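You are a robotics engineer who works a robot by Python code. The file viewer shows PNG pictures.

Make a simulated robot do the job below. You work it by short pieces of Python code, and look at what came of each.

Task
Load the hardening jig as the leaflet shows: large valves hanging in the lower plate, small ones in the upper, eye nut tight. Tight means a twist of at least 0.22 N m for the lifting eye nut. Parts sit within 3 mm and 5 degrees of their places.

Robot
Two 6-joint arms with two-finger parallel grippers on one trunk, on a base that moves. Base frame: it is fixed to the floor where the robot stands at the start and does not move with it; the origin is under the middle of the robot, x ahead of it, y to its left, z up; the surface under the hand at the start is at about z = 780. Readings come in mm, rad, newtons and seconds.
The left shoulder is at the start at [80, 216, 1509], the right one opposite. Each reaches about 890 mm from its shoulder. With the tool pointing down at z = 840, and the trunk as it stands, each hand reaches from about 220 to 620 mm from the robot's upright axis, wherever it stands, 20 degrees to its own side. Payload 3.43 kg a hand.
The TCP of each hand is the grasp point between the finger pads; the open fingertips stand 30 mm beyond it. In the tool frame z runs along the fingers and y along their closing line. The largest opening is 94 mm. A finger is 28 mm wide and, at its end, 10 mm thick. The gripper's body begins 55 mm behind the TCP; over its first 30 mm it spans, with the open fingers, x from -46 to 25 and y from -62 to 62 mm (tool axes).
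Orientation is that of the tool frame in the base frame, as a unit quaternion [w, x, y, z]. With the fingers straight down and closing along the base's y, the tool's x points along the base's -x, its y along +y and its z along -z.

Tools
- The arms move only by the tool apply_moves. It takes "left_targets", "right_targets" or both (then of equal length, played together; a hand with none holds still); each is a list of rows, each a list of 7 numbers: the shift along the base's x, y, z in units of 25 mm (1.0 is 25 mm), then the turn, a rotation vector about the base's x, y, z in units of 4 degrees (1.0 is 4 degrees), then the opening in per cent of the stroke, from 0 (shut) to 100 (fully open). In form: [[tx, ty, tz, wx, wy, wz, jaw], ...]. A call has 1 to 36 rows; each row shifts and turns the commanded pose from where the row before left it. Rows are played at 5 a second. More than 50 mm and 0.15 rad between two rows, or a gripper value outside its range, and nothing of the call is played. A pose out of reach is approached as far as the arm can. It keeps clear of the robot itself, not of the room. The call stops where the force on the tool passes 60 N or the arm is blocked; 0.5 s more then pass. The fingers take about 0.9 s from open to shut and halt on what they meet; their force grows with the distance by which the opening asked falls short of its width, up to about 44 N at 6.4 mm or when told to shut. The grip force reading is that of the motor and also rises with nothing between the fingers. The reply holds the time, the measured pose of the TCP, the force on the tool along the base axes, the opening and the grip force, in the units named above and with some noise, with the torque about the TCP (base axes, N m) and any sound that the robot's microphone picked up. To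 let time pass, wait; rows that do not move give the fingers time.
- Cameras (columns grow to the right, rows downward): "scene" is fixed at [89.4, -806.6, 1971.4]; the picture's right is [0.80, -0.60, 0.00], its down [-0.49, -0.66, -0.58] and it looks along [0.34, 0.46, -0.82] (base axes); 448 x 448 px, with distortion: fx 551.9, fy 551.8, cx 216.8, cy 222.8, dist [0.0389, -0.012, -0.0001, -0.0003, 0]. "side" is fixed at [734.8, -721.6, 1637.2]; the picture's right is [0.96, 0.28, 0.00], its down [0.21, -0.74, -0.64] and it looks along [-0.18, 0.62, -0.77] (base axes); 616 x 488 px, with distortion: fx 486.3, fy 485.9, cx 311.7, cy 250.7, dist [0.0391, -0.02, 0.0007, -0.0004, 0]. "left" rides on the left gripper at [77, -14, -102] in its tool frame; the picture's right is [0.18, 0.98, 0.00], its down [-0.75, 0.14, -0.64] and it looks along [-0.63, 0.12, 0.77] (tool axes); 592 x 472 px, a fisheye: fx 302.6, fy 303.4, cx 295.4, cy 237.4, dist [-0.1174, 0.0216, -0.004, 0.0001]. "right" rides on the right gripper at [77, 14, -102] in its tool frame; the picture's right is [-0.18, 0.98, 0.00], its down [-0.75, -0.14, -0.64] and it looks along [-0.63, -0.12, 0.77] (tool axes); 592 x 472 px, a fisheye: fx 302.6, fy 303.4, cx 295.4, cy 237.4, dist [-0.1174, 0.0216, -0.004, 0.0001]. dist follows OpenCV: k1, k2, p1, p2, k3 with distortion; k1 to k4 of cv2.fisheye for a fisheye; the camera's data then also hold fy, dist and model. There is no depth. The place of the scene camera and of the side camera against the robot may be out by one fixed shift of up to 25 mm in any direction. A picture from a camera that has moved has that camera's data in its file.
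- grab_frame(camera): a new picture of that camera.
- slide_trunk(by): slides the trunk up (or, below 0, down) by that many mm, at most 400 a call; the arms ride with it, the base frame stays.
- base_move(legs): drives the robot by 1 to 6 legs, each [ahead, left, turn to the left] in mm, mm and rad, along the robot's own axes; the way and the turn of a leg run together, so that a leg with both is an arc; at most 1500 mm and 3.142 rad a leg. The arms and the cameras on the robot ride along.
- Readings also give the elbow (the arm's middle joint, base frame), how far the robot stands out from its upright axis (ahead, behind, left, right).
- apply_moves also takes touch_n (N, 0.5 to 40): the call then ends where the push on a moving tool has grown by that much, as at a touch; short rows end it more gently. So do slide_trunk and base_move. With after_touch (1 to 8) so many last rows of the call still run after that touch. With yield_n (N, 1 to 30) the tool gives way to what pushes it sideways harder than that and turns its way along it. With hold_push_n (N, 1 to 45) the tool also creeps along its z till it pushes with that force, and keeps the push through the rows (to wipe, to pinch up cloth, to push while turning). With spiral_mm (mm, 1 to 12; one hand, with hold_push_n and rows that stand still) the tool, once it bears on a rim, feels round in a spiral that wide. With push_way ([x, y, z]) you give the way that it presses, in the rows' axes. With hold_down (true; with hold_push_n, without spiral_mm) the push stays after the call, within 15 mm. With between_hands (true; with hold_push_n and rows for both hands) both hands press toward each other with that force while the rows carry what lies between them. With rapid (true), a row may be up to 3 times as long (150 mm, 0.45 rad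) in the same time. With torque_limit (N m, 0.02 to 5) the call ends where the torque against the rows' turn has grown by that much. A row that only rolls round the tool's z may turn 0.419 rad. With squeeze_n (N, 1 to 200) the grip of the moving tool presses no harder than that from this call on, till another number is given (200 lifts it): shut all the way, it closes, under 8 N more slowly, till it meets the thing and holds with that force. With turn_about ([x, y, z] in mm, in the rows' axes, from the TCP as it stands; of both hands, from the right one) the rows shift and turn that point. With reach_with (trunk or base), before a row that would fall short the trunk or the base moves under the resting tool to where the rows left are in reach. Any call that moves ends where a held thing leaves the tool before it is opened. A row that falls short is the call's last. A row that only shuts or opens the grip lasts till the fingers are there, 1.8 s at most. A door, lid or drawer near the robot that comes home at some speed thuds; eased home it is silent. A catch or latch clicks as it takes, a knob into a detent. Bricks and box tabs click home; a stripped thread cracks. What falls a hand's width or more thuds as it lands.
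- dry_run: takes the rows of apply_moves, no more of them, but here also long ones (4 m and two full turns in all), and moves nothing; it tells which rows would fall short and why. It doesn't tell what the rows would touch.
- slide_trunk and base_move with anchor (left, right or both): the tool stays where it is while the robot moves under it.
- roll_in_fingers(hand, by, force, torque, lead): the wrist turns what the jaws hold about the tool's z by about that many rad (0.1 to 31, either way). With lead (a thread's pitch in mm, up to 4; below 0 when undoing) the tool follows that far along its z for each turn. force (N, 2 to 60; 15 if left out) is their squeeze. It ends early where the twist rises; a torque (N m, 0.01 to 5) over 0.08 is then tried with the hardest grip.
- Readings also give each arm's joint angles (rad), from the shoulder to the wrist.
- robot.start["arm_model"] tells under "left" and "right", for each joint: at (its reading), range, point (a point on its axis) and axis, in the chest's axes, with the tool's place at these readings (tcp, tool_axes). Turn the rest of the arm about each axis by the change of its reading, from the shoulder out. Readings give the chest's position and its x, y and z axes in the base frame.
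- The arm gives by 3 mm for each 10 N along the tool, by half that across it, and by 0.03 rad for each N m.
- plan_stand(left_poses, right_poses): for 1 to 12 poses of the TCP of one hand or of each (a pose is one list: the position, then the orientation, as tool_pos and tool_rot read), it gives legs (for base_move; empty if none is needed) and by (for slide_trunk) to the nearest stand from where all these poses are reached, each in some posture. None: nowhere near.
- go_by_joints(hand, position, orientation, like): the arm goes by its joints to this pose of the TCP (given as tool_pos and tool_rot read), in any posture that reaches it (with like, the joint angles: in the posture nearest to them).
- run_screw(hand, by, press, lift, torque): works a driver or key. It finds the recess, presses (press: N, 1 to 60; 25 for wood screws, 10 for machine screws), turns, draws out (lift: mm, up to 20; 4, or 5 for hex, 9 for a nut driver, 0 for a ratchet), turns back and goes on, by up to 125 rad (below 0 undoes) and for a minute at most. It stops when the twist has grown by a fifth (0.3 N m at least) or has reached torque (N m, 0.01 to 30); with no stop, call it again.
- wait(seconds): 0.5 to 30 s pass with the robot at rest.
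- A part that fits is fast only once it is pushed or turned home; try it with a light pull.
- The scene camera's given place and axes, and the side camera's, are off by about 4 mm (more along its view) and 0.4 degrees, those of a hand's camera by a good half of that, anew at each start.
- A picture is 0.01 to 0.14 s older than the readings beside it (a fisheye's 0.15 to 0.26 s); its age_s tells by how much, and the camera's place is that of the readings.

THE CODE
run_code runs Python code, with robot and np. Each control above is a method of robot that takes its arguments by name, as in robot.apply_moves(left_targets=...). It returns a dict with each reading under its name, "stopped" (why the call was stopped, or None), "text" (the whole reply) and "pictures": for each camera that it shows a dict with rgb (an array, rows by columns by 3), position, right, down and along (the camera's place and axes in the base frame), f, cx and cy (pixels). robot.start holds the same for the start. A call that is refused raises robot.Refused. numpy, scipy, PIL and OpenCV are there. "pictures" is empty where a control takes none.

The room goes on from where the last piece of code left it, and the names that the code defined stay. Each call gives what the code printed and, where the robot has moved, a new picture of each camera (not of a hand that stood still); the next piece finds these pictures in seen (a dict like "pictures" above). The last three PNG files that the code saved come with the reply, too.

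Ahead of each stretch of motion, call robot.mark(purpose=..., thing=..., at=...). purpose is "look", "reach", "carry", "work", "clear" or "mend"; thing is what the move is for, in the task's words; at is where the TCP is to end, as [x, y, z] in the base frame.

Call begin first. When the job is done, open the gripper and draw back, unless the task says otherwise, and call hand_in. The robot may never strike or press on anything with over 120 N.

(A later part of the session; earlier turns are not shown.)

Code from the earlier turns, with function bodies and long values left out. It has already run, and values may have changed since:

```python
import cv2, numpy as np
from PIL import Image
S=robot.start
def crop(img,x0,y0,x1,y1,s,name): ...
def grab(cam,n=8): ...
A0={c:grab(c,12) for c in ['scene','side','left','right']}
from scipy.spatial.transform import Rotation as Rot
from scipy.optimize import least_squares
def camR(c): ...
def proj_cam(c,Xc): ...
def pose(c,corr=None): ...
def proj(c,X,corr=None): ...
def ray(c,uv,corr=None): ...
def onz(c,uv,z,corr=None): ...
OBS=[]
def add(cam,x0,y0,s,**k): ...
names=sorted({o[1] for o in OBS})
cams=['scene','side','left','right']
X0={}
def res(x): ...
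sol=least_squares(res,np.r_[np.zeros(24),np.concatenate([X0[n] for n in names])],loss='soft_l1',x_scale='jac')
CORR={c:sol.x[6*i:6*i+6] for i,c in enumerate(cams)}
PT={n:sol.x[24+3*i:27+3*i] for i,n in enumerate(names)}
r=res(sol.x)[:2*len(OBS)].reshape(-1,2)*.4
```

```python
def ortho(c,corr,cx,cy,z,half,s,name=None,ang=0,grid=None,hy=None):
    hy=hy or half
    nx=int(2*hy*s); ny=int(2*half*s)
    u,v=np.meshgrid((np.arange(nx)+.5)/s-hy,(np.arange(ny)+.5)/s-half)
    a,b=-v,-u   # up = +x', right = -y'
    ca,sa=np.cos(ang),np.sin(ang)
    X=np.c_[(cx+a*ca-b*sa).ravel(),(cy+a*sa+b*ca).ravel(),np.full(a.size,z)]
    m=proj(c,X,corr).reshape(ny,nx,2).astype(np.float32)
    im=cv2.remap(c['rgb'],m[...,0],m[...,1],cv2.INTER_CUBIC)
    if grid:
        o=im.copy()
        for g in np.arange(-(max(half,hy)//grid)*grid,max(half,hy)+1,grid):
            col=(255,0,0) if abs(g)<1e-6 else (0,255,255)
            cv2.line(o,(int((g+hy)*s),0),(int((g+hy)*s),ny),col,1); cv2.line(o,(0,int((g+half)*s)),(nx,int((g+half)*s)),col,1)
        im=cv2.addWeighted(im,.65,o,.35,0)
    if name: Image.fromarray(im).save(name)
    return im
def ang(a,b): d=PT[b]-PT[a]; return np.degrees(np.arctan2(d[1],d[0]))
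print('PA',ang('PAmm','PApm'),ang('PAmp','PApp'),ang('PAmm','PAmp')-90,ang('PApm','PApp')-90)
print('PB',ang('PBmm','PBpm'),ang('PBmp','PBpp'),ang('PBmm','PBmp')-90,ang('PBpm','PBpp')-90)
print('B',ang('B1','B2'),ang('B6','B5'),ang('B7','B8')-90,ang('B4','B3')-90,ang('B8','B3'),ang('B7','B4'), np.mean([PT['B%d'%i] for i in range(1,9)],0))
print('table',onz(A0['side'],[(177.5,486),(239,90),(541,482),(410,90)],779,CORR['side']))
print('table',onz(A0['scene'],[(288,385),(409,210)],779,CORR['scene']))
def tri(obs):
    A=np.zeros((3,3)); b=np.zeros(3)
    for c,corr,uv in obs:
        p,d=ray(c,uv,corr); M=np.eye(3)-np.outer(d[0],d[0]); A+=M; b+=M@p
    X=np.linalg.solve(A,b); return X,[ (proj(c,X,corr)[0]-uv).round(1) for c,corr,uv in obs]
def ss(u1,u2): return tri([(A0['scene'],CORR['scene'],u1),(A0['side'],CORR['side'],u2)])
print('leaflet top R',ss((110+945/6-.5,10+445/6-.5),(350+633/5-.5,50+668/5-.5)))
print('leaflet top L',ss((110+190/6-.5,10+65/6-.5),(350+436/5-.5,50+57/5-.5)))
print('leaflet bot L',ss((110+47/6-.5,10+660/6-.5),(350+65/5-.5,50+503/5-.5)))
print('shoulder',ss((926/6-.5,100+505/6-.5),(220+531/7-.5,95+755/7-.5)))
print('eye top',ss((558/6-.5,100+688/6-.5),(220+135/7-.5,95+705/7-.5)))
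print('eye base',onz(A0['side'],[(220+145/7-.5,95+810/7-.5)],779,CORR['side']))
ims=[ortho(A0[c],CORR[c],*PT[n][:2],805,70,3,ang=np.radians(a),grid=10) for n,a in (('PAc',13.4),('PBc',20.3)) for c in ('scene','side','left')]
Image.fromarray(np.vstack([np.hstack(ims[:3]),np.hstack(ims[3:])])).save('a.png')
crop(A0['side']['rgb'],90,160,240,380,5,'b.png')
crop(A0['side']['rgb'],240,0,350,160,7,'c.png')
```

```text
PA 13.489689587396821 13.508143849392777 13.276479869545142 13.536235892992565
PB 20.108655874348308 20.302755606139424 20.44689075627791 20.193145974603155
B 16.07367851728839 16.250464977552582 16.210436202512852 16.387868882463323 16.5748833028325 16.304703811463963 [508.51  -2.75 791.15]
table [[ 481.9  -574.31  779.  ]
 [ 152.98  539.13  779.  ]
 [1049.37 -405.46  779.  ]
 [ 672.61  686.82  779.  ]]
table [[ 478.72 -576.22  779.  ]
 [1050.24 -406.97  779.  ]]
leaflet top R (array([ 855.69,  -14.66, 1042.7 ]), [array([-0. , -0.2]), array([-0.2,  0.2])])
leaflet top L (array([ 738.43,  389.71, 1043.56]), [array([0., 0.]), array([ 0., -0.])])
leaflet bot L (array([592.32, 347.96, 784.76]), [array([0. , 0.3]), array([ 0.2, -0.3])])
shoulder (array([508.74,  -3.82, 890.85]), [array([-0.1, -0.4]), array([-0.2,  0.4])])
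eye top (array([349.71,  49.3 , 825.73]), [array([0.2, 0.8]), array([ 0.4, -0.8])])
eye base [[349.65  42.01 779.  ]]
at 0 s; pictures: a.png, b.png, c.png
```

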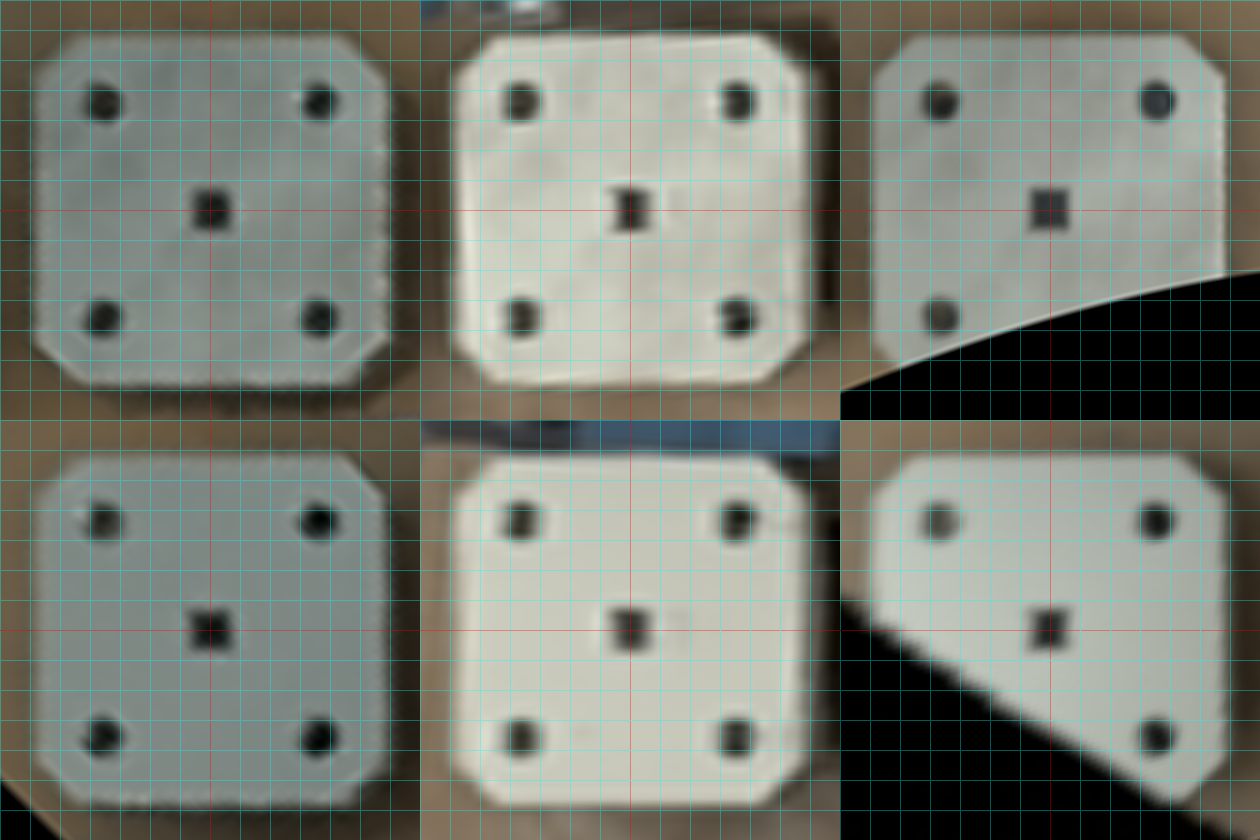

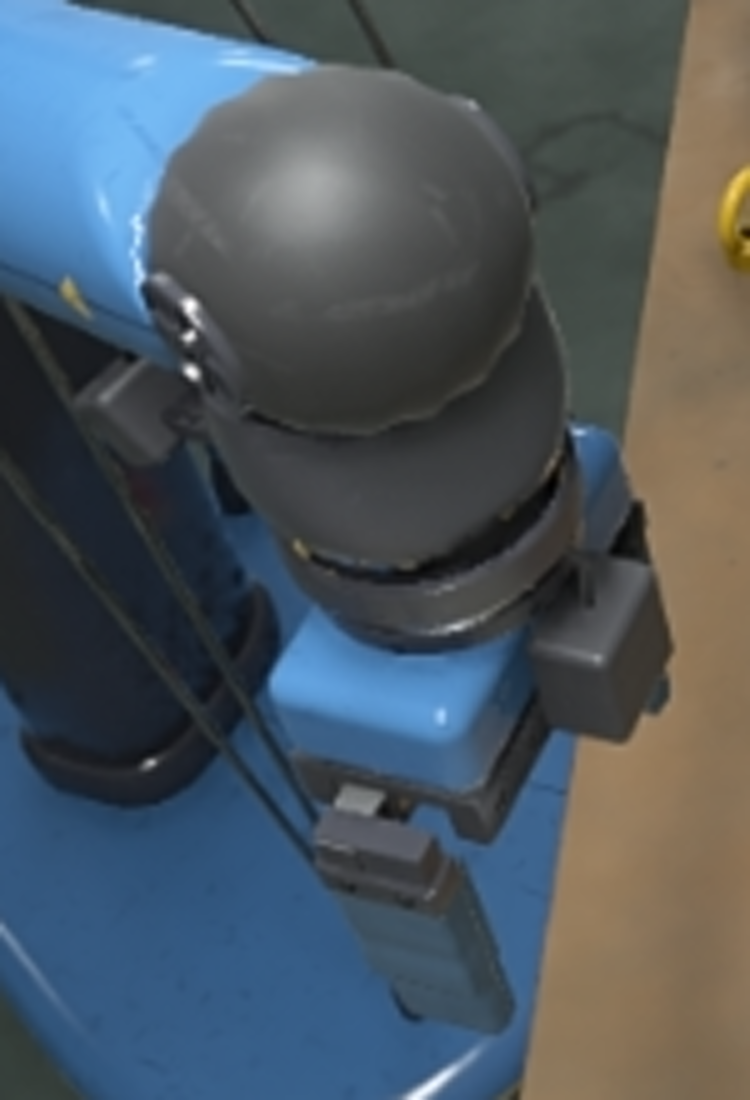

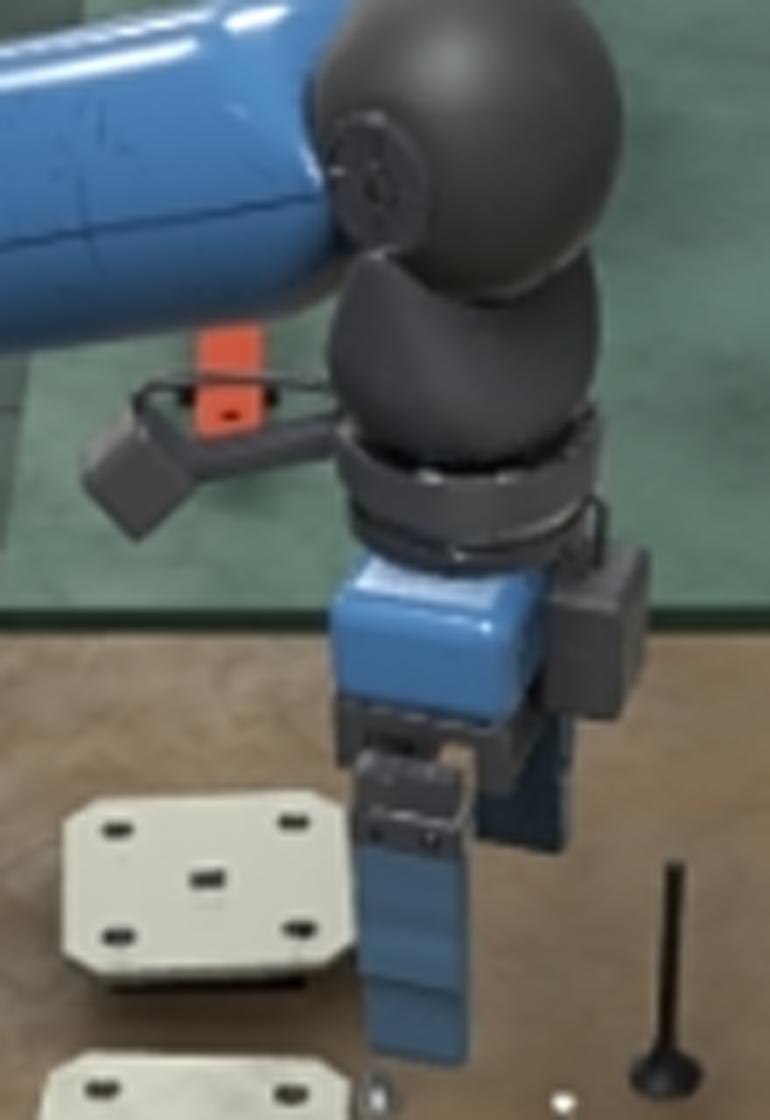

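```python
AM=S['arm_model']
def fk(side,q):
    m=AM[side]; R=np.eye(3); t=np.zeros(3); pts=[]
    for i in range(7):
        p=np.array(m['point'][i]); a=np.array(m['axis'][i]); pts.append(R@p+t)
        if np.linalg.norm(a)<.5: continue
        Ri=Rot.from_rotvec(a/np.linalg.norm(a)*(q[i]-m['at'][i])).as_matrix()
        t=t+R@(p-Ri@p); R=R@Ri
    return R@np.array(m['tcp'])+t, R@np.array(m['tool_axes']).T, pts
for s in ('left','right'):
    p,R,pts=fk(s,np.zeros(7)); print(s,p,R.round(2).tolist(),np.array(pts).round(1).tolist())
def q2R(q): return Rot.from_quat([q[1],q[2],q[3],q[0]]).as_matrix()
def R2q(R): x,y,z,w=Rot.from_matrix(R).as_quat(); return [float(w),float(x),float(y),float(z)]
# finger profile: look at plane x=14 in tool frame from hand cameras
def toolplane(c,corr,tp,tR,x,yr,zr,s):
    y,z=np.meshgrid(np.arange(yr[0],yr[1],1/s)+.5/s,np.arange(zr[1],zr[0],-1/s)-.5/s)
    X=np.c_[np.full(y.size,x),y.ravel(),z.ravel()]@tR.T+tp
    m=proj(c,X,corr).reshape(*y.shape,2).astype(np.float32)
    im=cv2.remap(c['rgb'],m[...,0],m[...,1],cv2.INTER_CUBIC); im=(255*(im/255.)**.55).astype(np.uint8); o=im.copy()
    for g in range(-100,101,10):
        col=(255,0,0) if g==0 else (0,255,255)
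        cv2.line(o,(int((g-yr[0])*s),0),(int((g-yr[0])*s),9999),col,1); cv2.line(o,(0,int((zr[1]-g)*s)),(9999,int((zr[1]-g)*s)),col,1)
    return cv2.addWeighted(im,.7,o,.3,0)
Image.fromarray(np.vstack([toolplane(A0[h],None,np.array(S[h+'_tool_pos']),q2R(S[h+'_tool_rot']),14,(-80,80),(-60,40),6) for h in ('left','right')])).save('a.png')
print('cabinet',onz(A0['side'],[(72,112),(112,28)],0,CORR['side']))
print('base rim',onz(A0['scene'],[(127,390),(100,335),(60,302),(110,440)],280,CORR['scene']))
print('table leg',onz(A0['scene'],[(266,445)],0,CORR['scene']))
im=A0['scene']['rgb']; crop((255*(im/255.)**.5).astype(np.uint8),0,220,330,448,4,'b.png')
```

```text
left [  79.81  215.64 -884.74] [[-1.0, 0.0, -0.0], [0.0, 1.0, -0.0], [0.0, -0.0, -1.0]] [[79.6, 215.8, 102.1], [79.6, 215.7, 0.2], [79.7, 215.8, -108.5], [116.7, 215.7, -362.2], [79.7, 215.7, -463.8], [79.7, 215.7, -679.7], [79.7, 215.7, -749.7]]
right [  79.8  -215.62 -884.74] [[-1.0, 0.0, 0.0], [0.0, 1.0, -0.0], [-0.0, -0.0, -1.0]] [[79.6, -215.5, 102.1], [79.6, -215.5, 0.2], [79.7, -215.5, -108.4], [116.7, -215.5, -362.1], [79.7, -215.5, -463.8], [79.8, -215.5, -679.7], [79.8, -215.6, -749.7]]
cabinet [[-1214.98  1207.82     0.  ]
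 [-1519.16  2161.13     0.  ]]
base rim [[ 219.77 -195.22  280.  ]
 [ 242.29   13.43  280.  ]
 [ 192.67  199.63  280.  ]
 [ 104.24 -291.92  280.  ]]
table leg [[ 520.2  -536.12    0.  ]]
at 0 s; pictures: a.png, b.png
```

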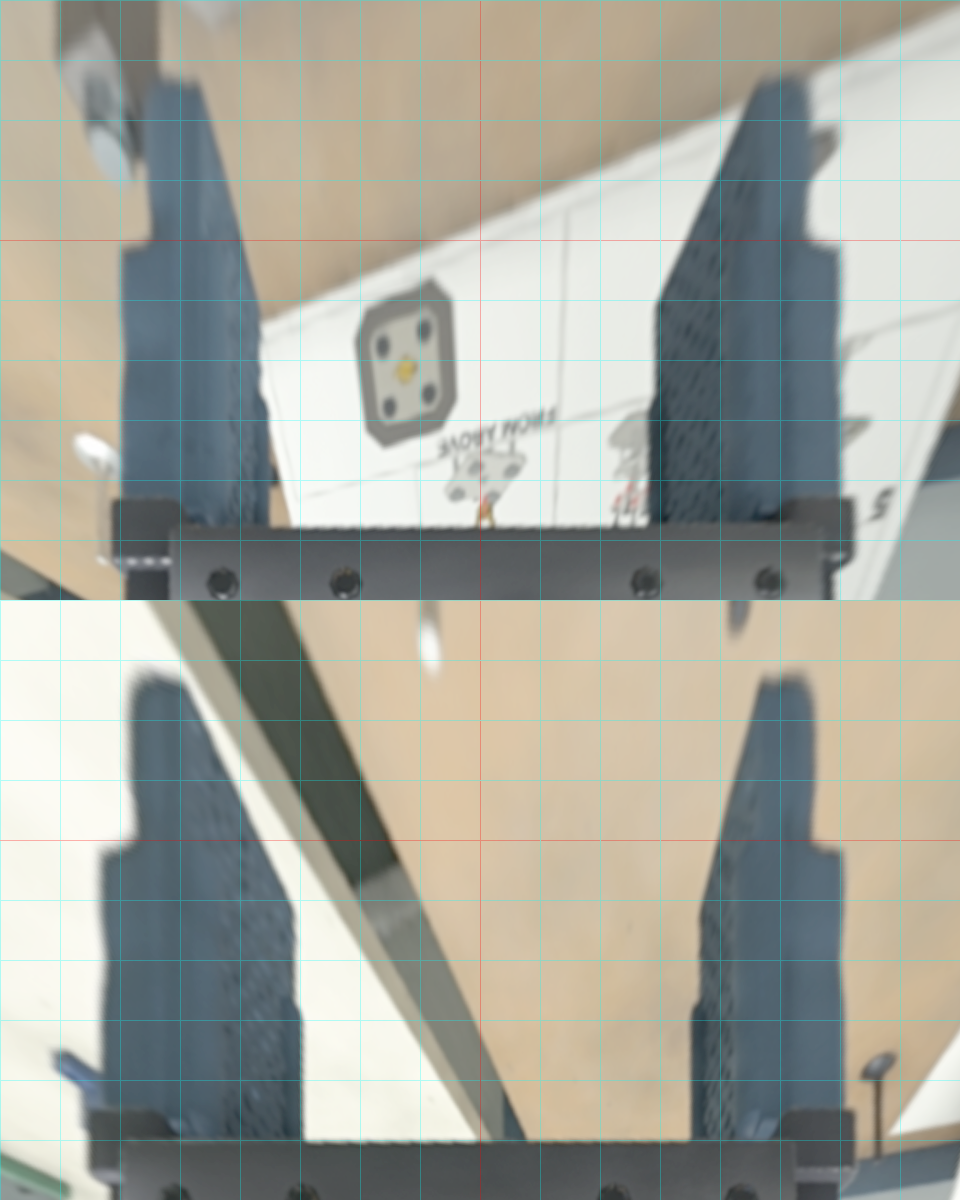

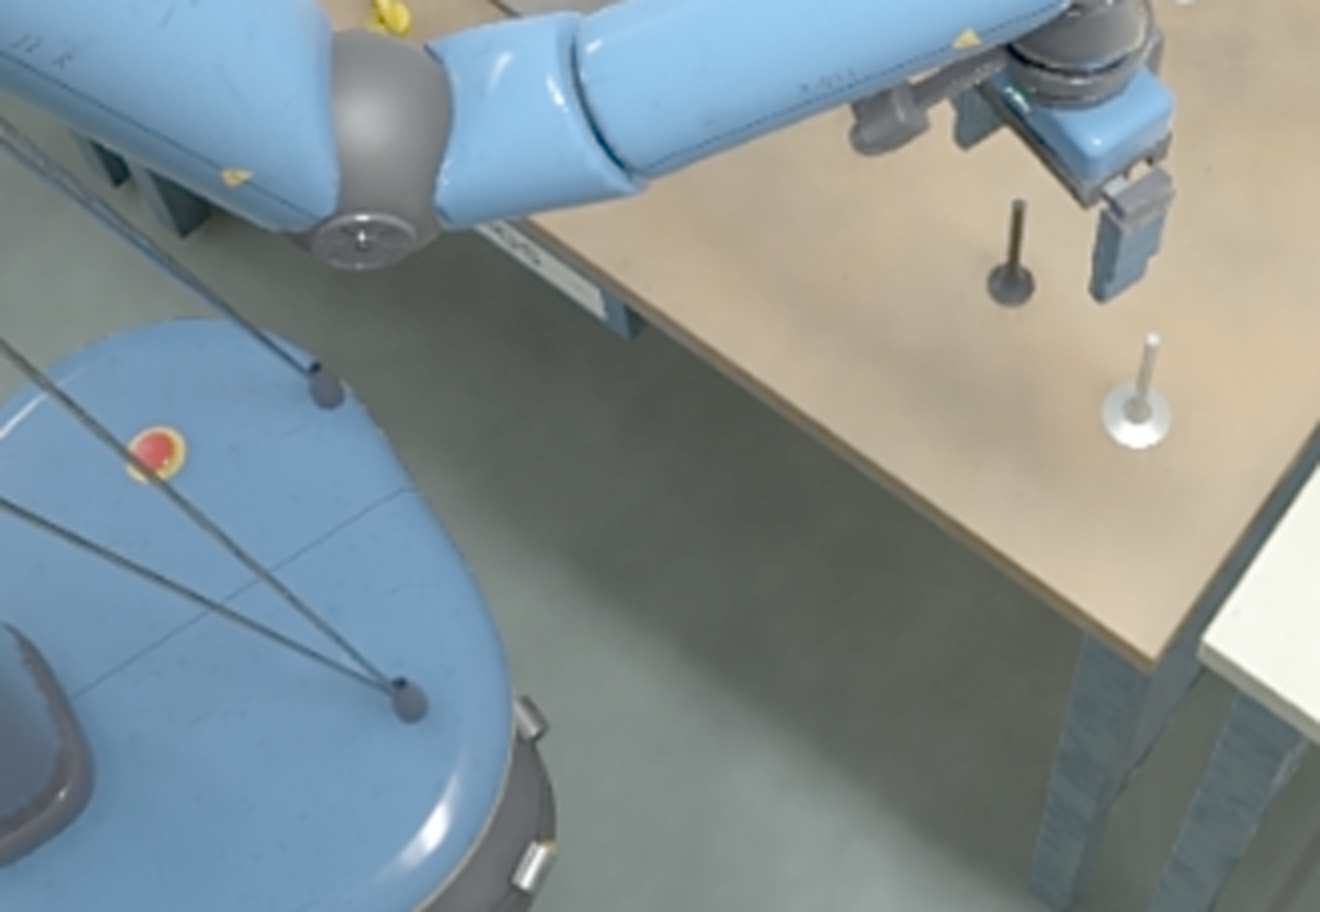

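```python
d2r=np.pi/180
def Rz(a): c,s=np.cos(a),np.sin(a); return np.array([[c,-s,0],[s,c,0],[0,0,1.]])
def Ry(a): c,s=np.cos(a),np.sin(a); return np.array([[c,0,s],[0,1.,0],[-s,0,c]])
def Rx(a): c,s=np.cos(a),np.sin(a); return np.array([[1.,0,0],[0,c,-s],[0,s,c]])
TA=16.3*d2r; O=np.array([509,-3.5,0]); RT=Rz(TA)
def W(u,v=None,z=None): 
    p=np.array([u,v,z],float) if v is not None else np.array(u,float)
    return O+p@RT.T
def U(p): return (np.array(p,float)-O)@RT
def RTool(psi,th,phi):
    # heading psi from table's u, pitch down th, roll phi (0: camera up); degrees; world rotation
    return Rz(TA+psi*d2r)@Ry(th*d2r)@np.array([[0,0,1.],[0,-1,0],[1,0,0]])@Rz(phi*d2r)
LIM=np.array(AM['left']['range']); R0=np.diag([-1.,1,-1])
L1_=np.hypot(37,362.3); L2_=np.hypot(37,317.6); a1=np.arctan2(37,362.3); a2=np.arctan2(37,317.6)
def ik(side,p,R,chest,br):
    cp,ch=chest; s=1 if side=='left' else -1; Rc=Rz(ch)
    Rl=Rc.T@R; w=Rc.T@(p-cp)-205*Rl[:,2]-np.array([79.7,s*215.6,.2])
    b=np.arctan2(w[1],w[0]); r=np.hypot(w[0],w[1]); D=np.linalg.norm(w)
    cA=(L1_**2+D*D-L2_**2)/(2*L1_*D); cB=(L2_**2+D*D-L1_**2)/(2*L2_*D)
    g=np.arctan2(r,-w[2]); up=g-np.arccos(np.clip(cA,-1,1)); fo=g+np.arccos(np.clip(cB,-1,1))
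    q2=up-a1; q24=fo+a2
    M=(Rz(b)@Ry(-q24)).T@Rl@R0.T
    be=np.arccos(np.clip(M[2,2],-1,1)); al=np.arctan2(M[1,2],M[0,2]); ga=np.arctan2(M[2,1],-M[2,0])
    if br>0: be=-be; al=(al+2*np.pi)%(2*np.pi)-np.pi; ga=(ga+2*np.pi)%(2*np.pi)-np.pi
    q=np.array([s*b,q2,0,q24-q2,s*al,-be,s*ga])
    sh=cp+Rc@np.array([79.7,s*215.6,.2]); el=sh+Rc@Rz(b)@np.array([L1_*np.sin(up),0,-L1_*np.cos(up)])
    return q,D,r,el,sh
print(ik('right',np.array(S['right_tool_pos']),q2R(S['right_tool_rot']),(np.array(S['chest position']),0),-1))
print(ik('left',np.array(S['left_tool_pos']),q2R(S['left_tool_rot']),(np.array(S['chest position']),0),-1))
for n in ['L1b','L2b','L3b','L4b','S1b','S2b','S3b','S4b','SPb','PAc','PBc']: print(n,U(PT[n]))
def at(pt,R,off=20): return np.array(pt)-off*R[:,2],R
def pk(n,psi,th=7,z=825): return at([*PT[n][:2],z],RTool(psi,th,0))
def pl(u,v,z,psi,th=7): return at(W(u,v,z),RTool(psi,-th,180))
def table(st,z,side,br,T):
    ch=(W(st[0],st[1],z),TA+st[2]*d2r)
    for n,(p,R) in T.items():
        q,D,r,el,sh=ik(side,p,R,ch,br); print('%-8s'%n,np.degrees(q[[0,1,3,4,5,6]]).round(0),'D %.0f r %.0f'%(D,r),'el',U(el).round(0),'el(robot)',(Rz(ch[1]).T@(el-ch[0]))[:2].round(0))
TL={'PA':at(W(-152,234,802),RTool(-3,0,-90),0),'Ptop':at(W(-71,0,1045),RTool(0,0,-90),0),'Plow':at(W(-71,0,894),RTool(0,0,-90),0),'PB':at(W(-152,396,802),RTool(4,0,-90),0),
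 'L1':pk('L1b',-25),'FL':pl(36,36,920,-55),'S1':pk('S1b',-25),'FLup':pl(36,36,1090,-55)}
TR={'L2':pk('L2b',0),'L3':pk('L3b',10),'L4':pk('L4b',10),'S2':pk('S2b',20),'S3':pk('S3b',10),'S4':pk('S4b',25),'FR':pl(36,-36,920,58),'NL':pl(-36,36,920,30),'NR':pl(-36,-36,920,45),
 'FRu':pl(36,-36,1090,58),'NLu':pl(-36,36,1090,30),'NRu':pl(-36,-36,1090,45),'SP':pk('SPb',5,25,860),'SPtop':at(W(0,0,1120),RTool(50,25,0))}
st=(-560,-50,20)
table(st,1350,'left',1,TL); table(st,1350,'right',-1,TR); print(); table(st,1350,'right',1,TR)
print(np.degrees(LIM).T)
```

```text
(array([ 0.46,  0.37,  0.  ,  1.62,  0.  , -1.99, -0.46]), np.float64(524.1469229509282), np.float64(471.81449705698174), array([ 229.2 , -289.87, 1183.99]), array([  80.1, -215.4, 1507.8]))
(array([-0.33,  0.33,  0.  ,  1.62,  0.  , -1.95,  0.33]), np.float64(523.3237907834881), np.float64(460.4520604796986), array([ 223.34,  166.41, 1176.63]), array([  80.1,  215.8, 1507.8]))
L1b [ 56.93 169.89 780.55]
L2b [ -74.05 -453.11  780.5 ]
L3b [ 211.06 -304.75  780.57]
L4b [ 291.96 -289.28  780.56]
S1b [100.88 306.5  780.5 ]
S2b [ -14.52 -213.84  780.53]
S3b [ -48.29 -345.15  780.48]
S4b [ 269.04 -165.15  780.5 ]
SPb [ 336.47 -420.94  780.06]
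PAc [-81.45 230.25 805.09]
PBc [-81.96 400.42 805.1 ]
PA       [ -2. -13.  74. -38.  35. -58.] D 588 r 212 el [-604.  165.  989.] el(robot) [ 33. 217.]
Ptop     [-52.  -3. 110. 115.  36. 150.] D 453 r 335 el [-541.  169.  987.] el(robot) [ 92. 199.]
Plow     [ -52.   -1.   81.   74.   34. -161.] D 566 r 335 el [-534.  164.  987.] el(robot) [ 98. 192.]
PB       [ 25.  -2.  63. -61.  48. -40.] D 618 r 286 el [-541.  197.  987.] el(robot) [102. 226.]
L1       [  -8.   18.   47.  -70.   39. -121.] D 653 r 422 el [-414.  209. 1017.] el(robot) [226. 194.]
FL       [-15.  24.  46. -72.  65.  64.] D 655 r 468 el [-378.  195. 1035.] el(robot) [255. 168.]
S1       [   6.   40.   12.  -69.   55. -132.] D 711 r 508 el [-325.  293. 1095.] el(robot) [338. 242.]
FLup     [-15.  19.  86. -90.  59. 103.] D 550 r 468 el [-408.  193. 1019.] el(robot) [226. 176.]
L2       [ 83. -11.  83.  92. -63.  73.] D 559 r 255 el [-427. -194.  988.] el(robot) [  76. -181.]
L3       [ 36.  18.  48. 120. -31.  53.] D 651 r 419 el [-272. -266. 1016.] el(robot) [ 196. -301.]
L4       [ 32.  39.  12. 142. -37.  29.] D 701 r 494 el [-160. -279. 1092.] el(robot) [ 297. -352.]
S2       [ 39. -20.  90. 104. -40.  67.] D 536 r 198 el [-494. -197.  997.] el(robot) [  12. -160.]
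S3       [ 68. -17.  88.  94. -57.  71.] D 542 r 214 el [-460. -171.  993.] el(robot) [  52. -148.]
S4       [ 24.  38.  12. 133. -42.  34.] D 691 r 479 el [-159. -243. 1088.] el(robot) [ 310. -319.]
FR       [  20.   -2.   82.  104.  -60. -106.] D 564 r 329 el [-388. -225.  987.] el(robot) [ 102. -224.]
NL       [ -19.  -17.   95. -153.  -21.  153.] D 515 r 236 el [-464. -269.  992.] el(robot) [  15. -238.]
NR       [  12.  -19.   97.  116.  -41. -117.] D 508 r 220 el [-493. -237.  996.] el(robot) [  -2. -199.]
FRu      [ 20.  -3. 113.  85. -58. -70.] D 437 r 329 el [-393. -225.  986.] el(robot) [  97. -222.]
NLu      [-19. -18. 127. -39. -15.  37.] D 372 r 236 el [-471. -274.  994.] el(robot) [   7. -241.]
NRu      [ 12. -21. 129.  77. -38. -69.] D 362 r 220 el [-504. -239.  998.] el(robot) [ -12. -197.]
SP       [ 41.  50.  12.  90. -24.  78.] D 706 r 585 el [-130. -335. 1146.] el(robot) [ 306. -415.]
SPtop    [  6.   4. 137.  33. -83. 158.] D 319 r 289 el [-353. -211.  991.] el(robot) [ 140. -222.]

L2       [  83.  -11.   83.  -88.   63. -107.] D 559 r 255 el [-427. -194.  988.] el(robot) [  76. -181.]
L3       [  36.   18.   48.  -60.   31. -127.] D 651 r 419 el [-272. -266. 1016.] el(robot) [ 196. -301.]
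L4       [  32.   39.   12.  -38.   37. -151.] D 701 r 494 el [-160. -279. 1092.] el(robot) [ 297. -352.]
S2       [  39.  -20.   90.  -76.   40. -113.] D 536 r 198 el [-494. -197.  997.] el(robot) [  12. -160.]
S3       [  68.  -17.   88.  -86.   57. -109.] D 542 r 214 el [-460. -171.  993.] el(robot) [  52. -148.]
S4       [  24.   38.   12.  -47.   42. -146.] D 691 r 479 el [-159. -243. 1088.] el(robot) [ 310. -319.]
FR       [ 20.  -2.  82. -76.  60.  74.] D 564 r 329 el [-388. -225.  987.] el(robot) [ 102. -224.]
NL       [-19. -17.  95.  27.  21. -27.] D 515 r 236 el [-464. -269.  992.] el(robot) [  15. -238.]
NR       [ 12. -19.  97. -64.  41.  63.] D 508 r 220 el [-493. -237.  996.] el(robot) [  -2. -199.]
FRu      [ 20.  -3. 113. -95.  58. 110.] D 437 r 329 el [-393. -225.  986.] el(robot) [  97. -222.]
NLu      [ -19.  -18.  127.  141.   15. -143.] D 372 r 236 el [-471. -274.  994.] el(robot) [   7. -241.]
NRu      [  12.  -21.  129. -103.   38.  111.] D 362 r 220 el [-504. -239.  998.] el(robot) [ -12. -197.]
SP       [  41.   50.   12.  -90.   24. -102.] D 706 r 585 el [-130. -335. 1146.] el(robot) [ 306. -415.]
SPtop    [   6.    4.  137. -147.   83.  -22.] D 319 r 289 el [-353. -211.  991.] el(robot) [ 140. -222.]
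[[-107.  -66.    0.    2. -164. -115. -172.]
 [ 107.  124.    0.  147.  164.  115.  172.]]
at 0 s; pictures: none, as the robot has not moved
```

```python
ZT=779.
def sd_box(P,c,h):
    q=np.abs(P-c)-h; return np.linalg.norm(np.maximum(q,0),axis=1)+np.minimum(q.max(1),0)
def sd_cyl(P,c,r,z0,z1):
    q=np.c_[np.hypot(P[:,0]-c[0],P[:,1]-c[1])-r,np.abs(P[:,2]-(z0+z1)/2)-(z1-z0)/2]
    return np.linalg.norm(np.maximum(q,0),axis=1)+np.minimum(q.max(1),0)
def sd_oct(P,c,h,ch,z0,z1,a=0):
    Q=(P-[c[0],c[1],(z0+z1)/2])@Rz(a*d2r); g=(2*h-ch)/2**.5
    return np.maximum(sd_box(Q,0,np.array([h,h,(z1-z0)/2])),sd_box(Q@Rz(np.pi/4),0,np.array([g,g,(z1-z0)/2])))
LOC={n:U(PT[n+'b'])[:2] for n in ['L1','L2','L3','L4','S1','S2','S3','S4','SP']}
OB={}
OB['table']=lambda P:sd_box(P,np.array([108,40,ZT-40]),np.array([297,580,40]))
OB['table2']=lambda P:sd_box(P,np.array([108,-1070,ZT-20]),np.array([297,500,40]))
OB['wall']=lambda P:403-P[:,0]
OB['base']=lambda P:sd_oct(P,(0,0),84,29,ZT,791)
OB['post']=lambda P:np.minimum(sd_cyl(P,(0,0),13,791,891),sd_cyl(P,(0,0),8.5,891,1025))
_la=np.arctan2(260,151)
OB['leaflet']=lambda P:np.minimum(sd_box((P-[253.5,103,913])@Ry(-_la),0,np.array([152,213,4])),sd_box(P,np.array([272,103,782]),np.array([96,213,4])))
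for n in LOC:
    if n=='SP': OB[n]=lambda P:sd_cyl(P,LOC['SP'],13.5,ZT,889)
    else: OB[n]=(lambda n:lambda P:np.minimum(sd_cyl(P,LOC[n],4,ZT,879),sd_cyl(P,LOC[n],20 if n[0]=='L' else 15,ZT,ZT+9)))(n)
OB['PA']=lambda P:sd_oct(P,(-81.5,230.3),58,14,799,805,-2.85); OB['RA']=lambda P:sd_oct(P,(-81.5,230.3),39,0,ZT,799,-2.85)
OB['PB']=lambda P:sd_oct(P,(-82,400.4),58,14,799,805,3.95); OB['RB']=lambda P:sd_oct(P,(-82,400.4),39,0,ZT,799,3.95)
OB['nut']=lambda P:sd_cyl(P,(-140,90),24,ZT,836)
def boxpts(lo,hi,st):
    ax=[np.linspace(l,h,max(2,int(np.ceil((h-l)/st))+1)) for l,h in zip(lo,hi)]
    G=np.stack(np.meshgrid(*ax,indexing='ij'),-1).reshape(-1,3)
    return G[(np.isclose(G,lo)|np.isclose(G,hi)).any(1)]
_a=np.linspace(0,2*np.pi,24,endpoint=False)
_body=np.vstack([boxpts((-25,-56,-112),(25,56,-55),8),boxpts((-46,-22,-105),(-25,22,-55),8)]+[np.c_[39*np.cos(_a),39*np.sin(_a),np.full(24,z)] for z in np.arange(-205,-111,10)])
_fing=np.vstack([boxpts((-14,0,0),(14,10,30),5),boxpts((-14,0,-55),(14,15,0),7)])
def handpts(side,w):
    s=-1 if side=='left' else 1
    cam=np.vstack([boxpts((64,s*15-17,-128),(99,s*15+17,-92),9),boxpts((35,s*10-12,-135),(70,s*10+12,-112),10)])
    f=_fing+[0,w/2,0]
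    return np.vstack([_body,cam,f,f*[1,-1,1]])
def clear(side,p,R,w,chest=None,br=-1,skip=(),extra=None):
    H=handpts(side,w)
    if extra is not None: H=np.vstack([H,extra])
    P=U(H@R.T+p); rad=np.zeros(len(P)); wr=p-205*R[:,2]
    P=np.vstack([P,U(wr)]); rad=np.r_[rad,42]
    if chest is not None:
        q,D,r,el,sh=ik(side,p,R,chest,br); t=np.linspace(0,1,14)[:,None]
        P=np.vstack([P,U(wr+(el-wr)*t)]); rad=np.r_[rad,42+25*t[:,0]]
    return {n:float((f(P)-rad).min()) for n,f in OB.items() if n not in skip}
def mn(d): k=min(d,key=d.get); return k,round(d[k])
for n,sk in [('L1',['PA']),('L2',[]),('L3',['L2']),('L4',['L2','L3']),('SP',['L2','L3','L4']),('S1',['PA','PB','L1']),('S2',['L2']),('S3',['L2','S2']),('S4',['L2','L3','L4','S2','S3'])]:
    side='left' if n[1]=='1' else 'right'
    print(n,[(psi,*mn(clear(side,*(pk(n+'b',psi,8,823) if n!='SP' else pk('SPb',psi,15,850)),45,skip=sk+[n,'table']))) for psi in range(-50,51,10)])
```

```text
L1 [(-50, 'RA', -2), (-40, 'RA', -5), (-30, 'RA', -6), (-20, 'RA', -6), (-10, 'RA', -6), (0, 'RA', -2), (10, 'nut', -13), (20, 'nut', -24), (30, 'nut', -22), (40, 'base', 1), (50, 'base', -1)]
L2 [(-50, 'S3', 29), (-40, 'S3', 42), (-30, 'S3', 57), (-20, 'S3', 63), (-10, 'S3', 66), (0, 'table2', 62), (10, 'table2', 43), (20, 'table2', 25), (30, 'table2', 17), (40, 'table2', 11), (50, 'table2', 3)]
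L3 [(-50, 'L4', 37), (-40, 'S2', 30), (-30, 'S2', -7), (-20, 'S2', -24), (-10, 'S2', 7), (0, 'S3', 8), (10, 'S3', -6), (20, 'S3', 15), (30, 'S3', 51), (40, 'L4', 49), (50, 'L4', 44)]
L4 [(-50, 'S4', 2), (-40, 'S4', 20), (-30, 'S4', 33), (-20, 'S4', 45), (-10, 'S2', 48), (0, 'S2', 67), (10, 'S3', 76), (20, 'S4', 80), (30, 'SP', 78), (40, 'SP', 63), (50, 'SP', 49)]
SP [(-50, 'wall', 33), (-40, 'wall', 35), (-30, 'wall', 39), (-20, 'wall', 43), (-10, 'wall', 48), (0, 'wall', 53), (10, 'wall', 48), (20, 'wall', 43), (30, 'wall', 39), (40, 'wall', 35), (50, 'wall', 33)]
S1 [(-50, 'RB', 19), (-40, 'RB', 11), (-30, 'RB', 8), (-20, 'RB', 7), (-10, 'RB', 15), (0, 'RB', 19), (10, 'RA', 8), (20, 'RA', 6), (30, 'RA', 8), (40, 'RA', 11), (50, 'RA', 22)]
S2 [(-50, 'base', 24), (-40, 'base', 28), (-30, 'base', 40), (-20, 'base', 52), (-10, 'base', 64), (0, 'S3', 75), (10, 'S3', 60), (20, 'S3', 46), (30, 'S3', 34), (40, 'S3', 19), (50, 'S3', -1)]
S3 [(-50, 'base', 125), (-40, 'base', 138), (-30, 'base', 160), (-20, 'base', 179), (-10, 'table2', 183), (0, 'table2', 169), (10, 'table2', 147), (20, 'table2', 128), (30, 'table2', 95), (40, 'table2', 61), (50, 'table2', 35)]
S4 [(-50, 'leaflet', -4), (-40, 'leaflet', -4), (-30, 'leaflet', -4), (-20, 'leaflet', -4), (-10, 'leaflet', -4), (0, 'leaflet', -1), (10, 'leaflet', 14), (20, 'leaflet', 31), (30, 'leaflet', 32), (40, 'leaflet', 33), (50, 'leaflet', 36)]
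at 0 s; pictures: none, as the robot has not moved
```

```python
def score(side,p,R,ch,sg):
    q,D,r,el,sh=ik(side,p,R,ch,-1); q=np.degrees(q); e=Rz(ch[1]).T@(el-ch[0])
    m=[(672-D)/15,(D-285)/30,(r-130)/70,(abs(q[5])-8)/15,(112-abs(q[5]))/10,(164-abs(q[4]))/20,(105-abs(q[0]))/15,(np.hypot(max(e[0],0),e[1])-150)/35]
    if sg: m.append(q[4]*sg/20)
    return min(m)
def opts(f,rng): return [f(a) for a in rng]
PHA={'PA':('left',[[at(W(-152,234,802),RTool(-3,0,-90),0),at(W(-192,236,802),RTool(-3,0,-90),0)]],0),
 'Pl':('left',[[at(W(-71,0,z),RTool(0,0,-90),0) for z in (894,1045)]],0),
 'L1':('left',opts(lambda a:[pk('L1b',a,12,831)],range(-50,-9,10)),1),
 'FL':('left',opts(lambda a:[pl(36,36,922,a,12)],(-55,-65)),1),
 'L2':('right',opts(lambda a:[pk('L2b',a,8,823)],range(-30,11,10)),1),
 'L3':('right',opts(lambda a:[pk('L3b',a,8,823)],(25,35)),1),
 'L4':('right',opts(lambda a:[pk('L4b',a,8,823)],range(0,41,10)),1),
 'SP':('right',[[pk('SPb',a,t,865)] for a in (-10,0,10) for t in (15,25)],0),
 'FR':('right',opts(lambda a:[pl(36,-36,920,a,8)],(55,65)),1),
 'NL':('right',opts(lambda a:[pl(-36,36,920,a,8)],(20,30,40)),1),
 'NR':('right',opts(lambda a:[pl(-36,-36,920,a,8)],(30,45,60)),1),
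 'SPt':('right',opts(lambda a:[at(W(0,0,1125),RTool(a,20,0))],(45,60)),0)}
PHB={'PB':('left',[[at(W(-152,396,802),RTool(4,0,-90),0),at(W(-192,393,802),RTool(4,0,-90),0)]],0),
 'Pl':('left',[[at(W(-71,0,z),RTool(0,0,-90),0) for z in (1010,1045)]],0),
 'S1':('left',opts(lambda a:[pk('S1b',a,8,823)],range(-50,1,10)),1),
 'FL':('left',opts(lambda a:[pl(36,36,1090,a,8)],(-55,-65)),1),
 'S2':('right',opts(lambda a:[pk('S2b',a,8,823)],range(0,31,10)),1),
 'S3':('right',opts(lambda a:[pk('S3b',a,8,823)],range(-20,31,10)),1),
 'S4':('right',opts(lambda a:[pk('S4b',a,8,823)],(15,25,35)),1),
 'NL':('right',opts(lambda a:[pl(-36,36,1090,a,8)],(20,30,40)),0),
 'NR':('right',opts(lambda a:[pl(-36,-36,1090,a,8)],(30,45,60)),0)}
def phase(PH,st,z):
    ch=(W(st[0],st[1],z),TA+st[2]*d2r)
    return {n:max(min(score(s,p,R,ch,sg) for p,R in o) for o in os_) for n,(s,os_,sg) in PH.items()}
out=[]
import time; t0=time.time()
for ub in (-530,-560,-590):
  for vb in (-110,-80,-50,-20,10):
    for hb in (0,10,20,30):
        st=(ub,vb,hb)
        a=max((min(phase(PHA,st,z).values()),z) for z in (1200,1240,1280)); b=max((min(phase(PHB,st,z).values()),z) for z in (1240,1280,1320))
        out.append((round(min(a[0],b[0]),2),st,a,b))
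out.sort(reverse=True)
for o in out[:8]: print(o)
o=out[0]
print({k:round(v,2) for k,v in phase(PHA,o[1],o[2][1]).items()}); print({k:round(v,2) for k,v in phase(PHB,o[1],o[3][1]).items()},time.time()-t0)
def overlay(c,corr,X,x0,y0,x1,y1,s,col=(255,0,0),im=None,r=1):
    if im is None: im=cv2.resize(c['rgb'][y0:y1,x0:x1],None,fx=s,fy=s,interpolation=cv2.INTER_CUBIC)
    for u,v in proj(c,X,corr): cv2.circle(im,(int(round(((u-x0+.5)*s-.5)*16)),int(round(((v-y0+.5)*s-.5)*16))),int(r*16),col,-1,cv2.LINE_AA,4)
    return im
HL=handpts('left',94)@q2R(S['left_tool_rot']).T+S['left_tool_pos']; HR=handpts('right',94)@q2R(S['right_tool_rot']).T+S['right_tool_pos']
Image.fromarray(np.hstack([overlay(A0['side'],CORR['side'],HL,240,0,350,160,6),overlay(A0['side'],CORR['side'],HR,90,210,240,370,6)])).save('a.png')
```

```text
(np.float64(0.52), (-560, -20, 20), (np.float64(0.518099952096659), 1280), (np.float64(0.678373523768384), 1320))
(np.float64(0.46), (-590, -50, 20), (np.float64(0.4641522075219997), 1200), (np.float64(0.7083766036219401), 1240))
(np.float64(0.32), (-560, -50, 20), (np.float64(0.3157634359026281), 1280), (np.float64(0.4335927777574999), 1320))
(np.float64(0.24), (-590, -20, 20), (np.float64(0.24001344333546595), 1200), (np.float64(0.8166003473052835), 1240))
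(np.float64(0.19), (-590, -80, 20), (np.float64(0.18944217207284725), 1200), (np.float64(0.641237379043674), 1240))
(np.float64(0.19), (-590, -80, 10), (np.float64(0.18999239691964956), 1200), (np.float64(0.4706983917439705), 1240))
(np.float64(0.17), (-560, 10, 20), (np.float64(0.16929062375711296), 1240), (np.float64(0.741941268699361), 1320))
(np.float64(0.17), (-590, -20, 30), (np.float64(0.3358857203730865), 1240), (np.float64(0.165390954726422), 1280))
{'PA': np.float64(0.52), 'Pl': np.float64(1.46), 'L1': np.float64(2.96), 'FL': np.float64(2.76), 'L2': np.float64(1.26), 'L3': np.float64(2.66), 'L4': np.float64(0.92), 'SP': np.float64(0.69), 'FR': np.float64(3.1), 'NL': np.float64(0.71), 'NR': np.float64(1.27), 'SPt': np.float64(1.02)}
{'PB': np.float64(1.43), 'Pl': np.float64(1.62), 'S1': np.float64(1.12), 'FL': np.float64(3.6), 'S2': np.float64(0.68), 'S3': np.float64(1.87), 'S4': np.float64(0.87), 'NL': np.float64(1.28), 'NR': np.float64(1.54)} 0.67207932472229
at 0 s; pictures: a.png
```

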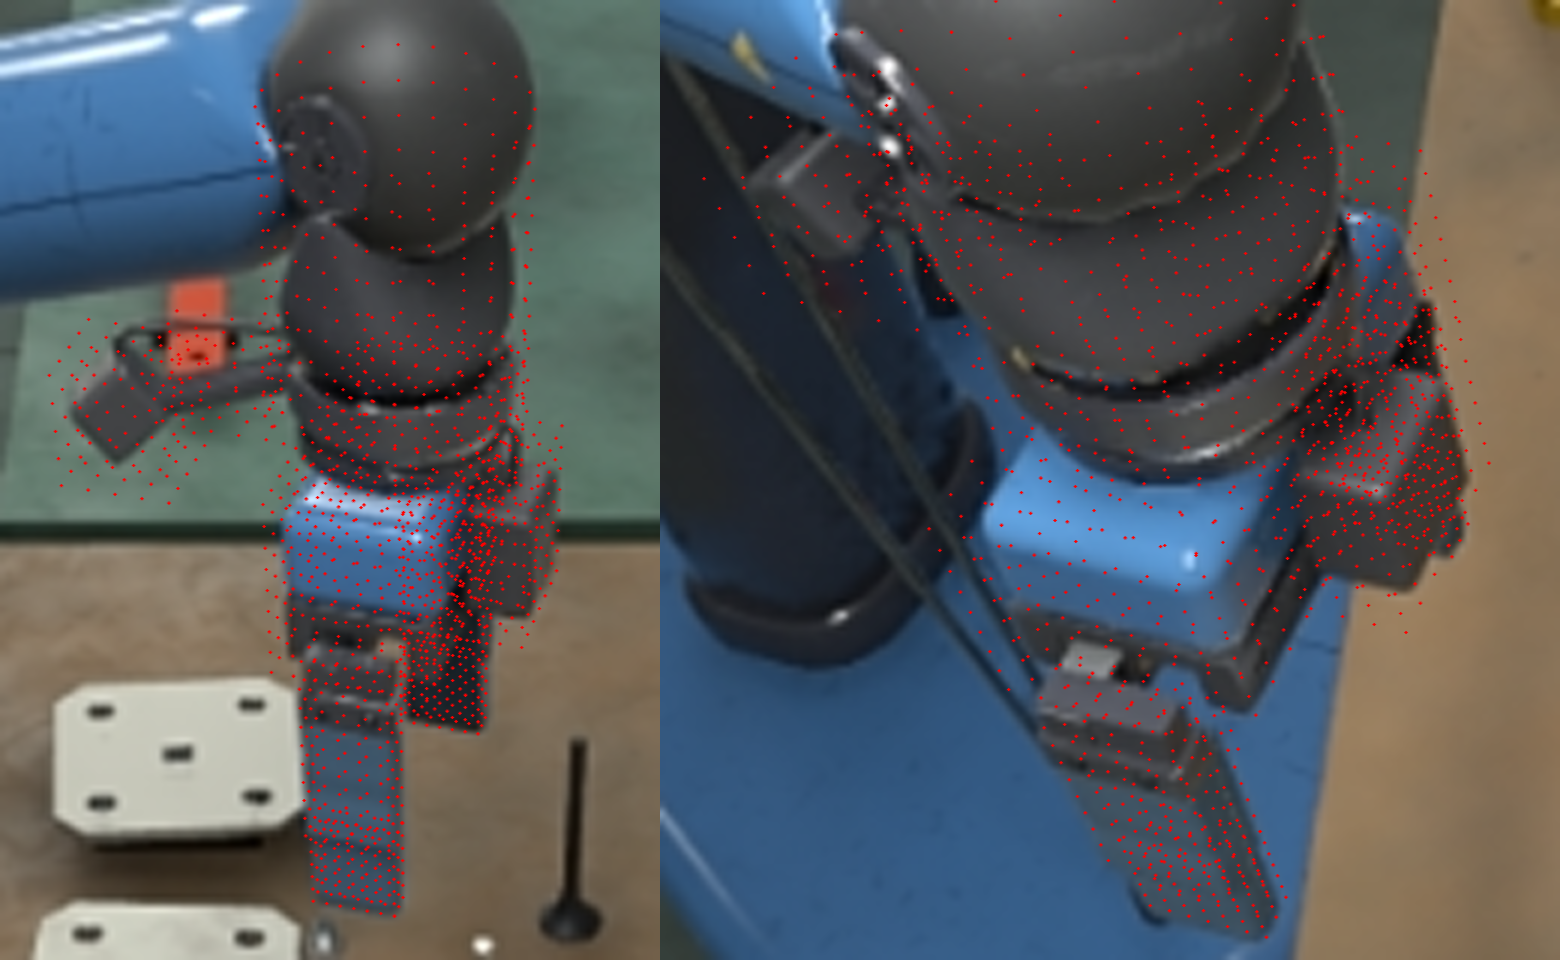

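```python
def rowof(p0,R0_,p1,R1,jaw):
    return [*((p1-p0)/25),*(np.degrees(Rot.from_matrix(R1@R0_.T).as_rotvec())/4),float(jaw)]
def fkw(side,q,chest):
    p,R,_=fk(side,q); u,_,vt=np.linalg.svd(R); return chest[0]+Rz(chest[1])@p,Rz(chest[1])@u@vt
ch0=(np.array(S['chest position']),0.)
st=(-565,-30,20); ch=(W(st[0],st[1],1275),TA+st[2]*d2r)
def drytest(side,p,R,ch):
    q=ik(side,p,R,ch,-1)[0]; q0=np.array(S[side+'_joint angles'])
    ps=[(np.array(S[side+'_tool_pos']),q2R(S[side+'_tool_rot']))]+[fkw(side,q0+(q-q0)*t,ch0) for t in np.linspace(0,1,25)[1:]]
    rows=[rowof(*a,*b,50) for a,b in zip(ps,ps[1:])]
    r=robot.dry_run(**{side+'_targets':rows}); return np.degrees(q[[0,1,3,4,5,6]]).round(0),r['text']
T={'PA':('left',at(W(-152,234,802),RTool(-3,0,-90),0)),'PApre':('left',at(W(-200,236,802),RTool(-3,0,-90),0)),'PA+':('left',at(W(-200,236,802),RTool(-3,0,90),0)),
'Ptop':('left',at(W(-71,0,1045),RTool(0,0,-90),0)),'Plow':('left',at(W(-71,0,894),RTool(0,0,-90),0)),'Plow+':('left',at(W(-71,0,894),RTool(0,0,90),0)),
'PB':('left',at(W(-200,393,802),RTool(4,0,-90),0)),'L1':('left',pk('L1b',-25,12,831)),'FL':('left',pl(36,36,922,-58,12)),
'L2':('right',pk('L2b',-10,8,823)),'S2':('right',pk('S2b',20,8,823)),'S3':('right',pk('S3b',10,8,823)),'NL':('right',pl(-36,36,920,38,8)),'NR':('right',pl(-36,-36,920,55,8)),'NRu':('right',pl(-36,-36,1050,55,8)),'NLu':('right',pl(-36,36,1050,35,8)),'SPt':('right',at(W(0,0,1125),RTool(50,20,0)))}
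for n,(s,(p,R)) in T.items(): print(n,*drytest(s,p,R,ch))
```

```text
PA [ -8. -19.  94. 134. -21. 134.] every row is in reach
PApre [ -4. -26.  98. 131. -26. 136.] every row is in reach
PA+ [ -4. -26.  98. 131. -26. -44.] every row is in reach
Ptop [-55.   3. 117. -54. -45. -46.] every row is in reach
Plow [-55.  -1.  94. -85. -35.  -6.] every row is in reach
Plow+ [-55.  -1.  94. -85. -35. 174.] every row is in reach
PB [ 28. -15.  91. 104. -46. 160.] every row is in reach
L1 [-11.  12.  76.  72. -35. 103.] every row is in reach
FL [ -17.   23.   59.  108.  -64. -105.] every row is in reach
L2 [ 80. -17. 102.  84. -49.  90.] right hand would fall short: row 22, 23, 24 (row 22: the arm would meet the robot's body; short by 5.0 mm and 0.052 rad; the last pose is in reach with the trunk moved by -200.0 mm; with reach_with the robot looks for a place from which the rows are in reach)
S2 [ 44. -22. 106.  85. -43.  89.] right hand would fall short: row 21, 22, 23, 24 (row 21: the arm would meet the robot's body; short by 9.0 mm and 0.175 rad; the last pose is in reach with the trunk moved by -250.0 mm; with reach_with the robot looks for a place from which the rows are in reach)
S3 [ 70. -19. 103.  84. -60.  89.] right hand would fall short: row 21, 22, 23, 24 (row 21: the arm would meet the robot's body; short by 7.0 mm and 0.087 rad; the last pose is in reach with the trunk moved by -250.0 mm; with reach_with the robot looks for a place from which the rows are in reach)
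NL [  -7.  -20.  111.  124.  -13. -123.] every row is in reach
NR [ 23. -16. 108.  98. -58. -93.] every row is in reach
NRu [ 23. -14. 129.  83. -58. -65.] every row is in reach
NLu [-10. -18. 133.  17. -18. -16.] every row is in reach
SPt [ 11.  13. 142.  38. -91. 164.] every row is in reach
at 0 s; pictures: scene, side
```

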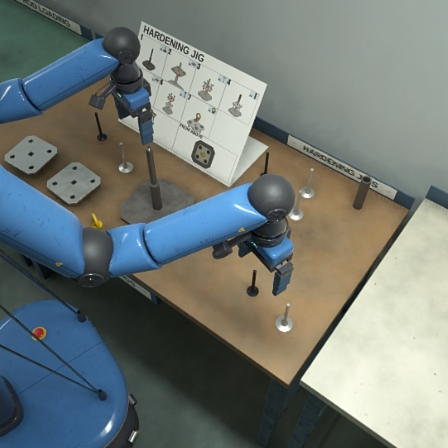

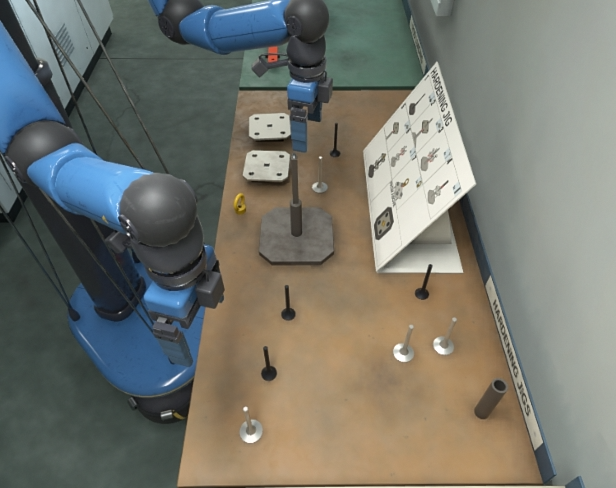

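```python
def dryq(side,q):
    q0=np.array(S[side+'_joint angles'])
    ps=[(np.array(S[side+'_tool_pos']),q2R(S[side+'_tool_rot']))]+[fkw(side,q0+(q-q0)*t,ch0) for t in np.linspace(0,1,16)[1:]]
    return robot.dry_run(**{side+'_targets':[rowof(*a,*b,50) for a,b in zip(ps,ps[1:])]})['text'].startswith('every')
t0=time.time(); J2MIN={}
for j1 in (0,15,25,35,45,60,80,95):
    lo,hi=-50,5
    for k in range(6):
        m=(lo+hi)/2
        if dryq('right',np.radians([j1,m,0,85-m,80,-50,85])): hi=m
        else: lo=m
    J2MIN[j1]=hi
print(J2MIN,time.time()-t0)
def score(side,p,R,ch,sg):
    q,D,r,el,sh=ik(side,p,R,ch,-1); q=np.degrees(q)
    m=[(675-D)/15,(D-285)/30,(r-130)/70,(abs(q[5])-8)/15,(112-abs(q[5]))/10,(164-abs(q[4]))/20,(105-abs(q[0]))/15,(q[1]-np.interp(q[0],list(J2MIN),list(J2MIN.values())))/5]
    if sg: m.append(q[4]*sg/20)
    return min(m)
PHA['L2']=('right',opts(lambda a:[pk('L2b',a,8,823)],range(-10,21,10)),1)
out=[]
for ub in range(-650,-549,20):
  for vb in range(-100,41,20):
    for hb in (5,10,15,20,25):
        st=(ub,vb,hb)
        a=max((min(phase(PHA,st,z).values()),z) for z in (1120,1160,1200,1240,1280)); b=max((min(phase(PHB,st,z).values()),z) for z in (1160,1200,1240,1280,1320))
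        out.append((round(float(min(a[0],b[0])),2),st,round(float(a[0]),2),a[1],round(float(b[0]),2),b[1]))
out.sort(reverse=True)
for o in out[:8]: print(o)
o=out[0]
print({k:round(float(v),2) for k,v in phase(PHA,o[1],o[3]).items()}); print({k:round(float(v),2) for k,v in phase(PHB,o[1],o[5]).items()},time.time()-t0)
```

```text
{0: -49.140625, 15: -34.53125, 25: -21.640625, 35: -16.484375, 45: -13.90625, 60: -12.1875, 80: -13.90625, 95: -13.90625} 11.495391845703125
(0.99, (-630, -100, 15), 0.99, 1120, 1.06, 1160)
(0.92, (-610, -80, 15), 0.92, 1120, 1.03, 1160)
(0.91, (-630, -80, 20), 0.91, 1120, 1.19, 1160)
(0.91, (-630, -100, 20), 1.0, 1120, 0.91, 1160)
(0.91, (-650, -80, 25), 0.91, 1120, 1.04, 1160)
(0.85, (-650, -60, 25), 0.85, 1120, 1.08, 1160)
(0.84, (-610, -60, 15), 0.84, 1120, 1.28, 1160)
(0.84, (-630, -60, 20), 0.84, 1120, 1.25, 1160)
{'PA': 1.53, 'Pl': 1.93, 'L1': 3.7, 'FL': 3.43, 'L2': 1.91, 'L3': 3.02, 'L4': 1.46, 'SP': 0.99, 'FR': 3.35, 'NL': 1.02, 'NR': 2.94, 'SPt': 1.22}
{'PB': 2.24, 'Pl': 2.71, 'S1': 2.4, 'FL': 3.81, 'S2': 2.32, 'S3': 1.29, 'S4': 1.06, 'NL': 2.74, 'NR': 2.8} 15.76594090461731
at 0 s; pictures: scene, side
```

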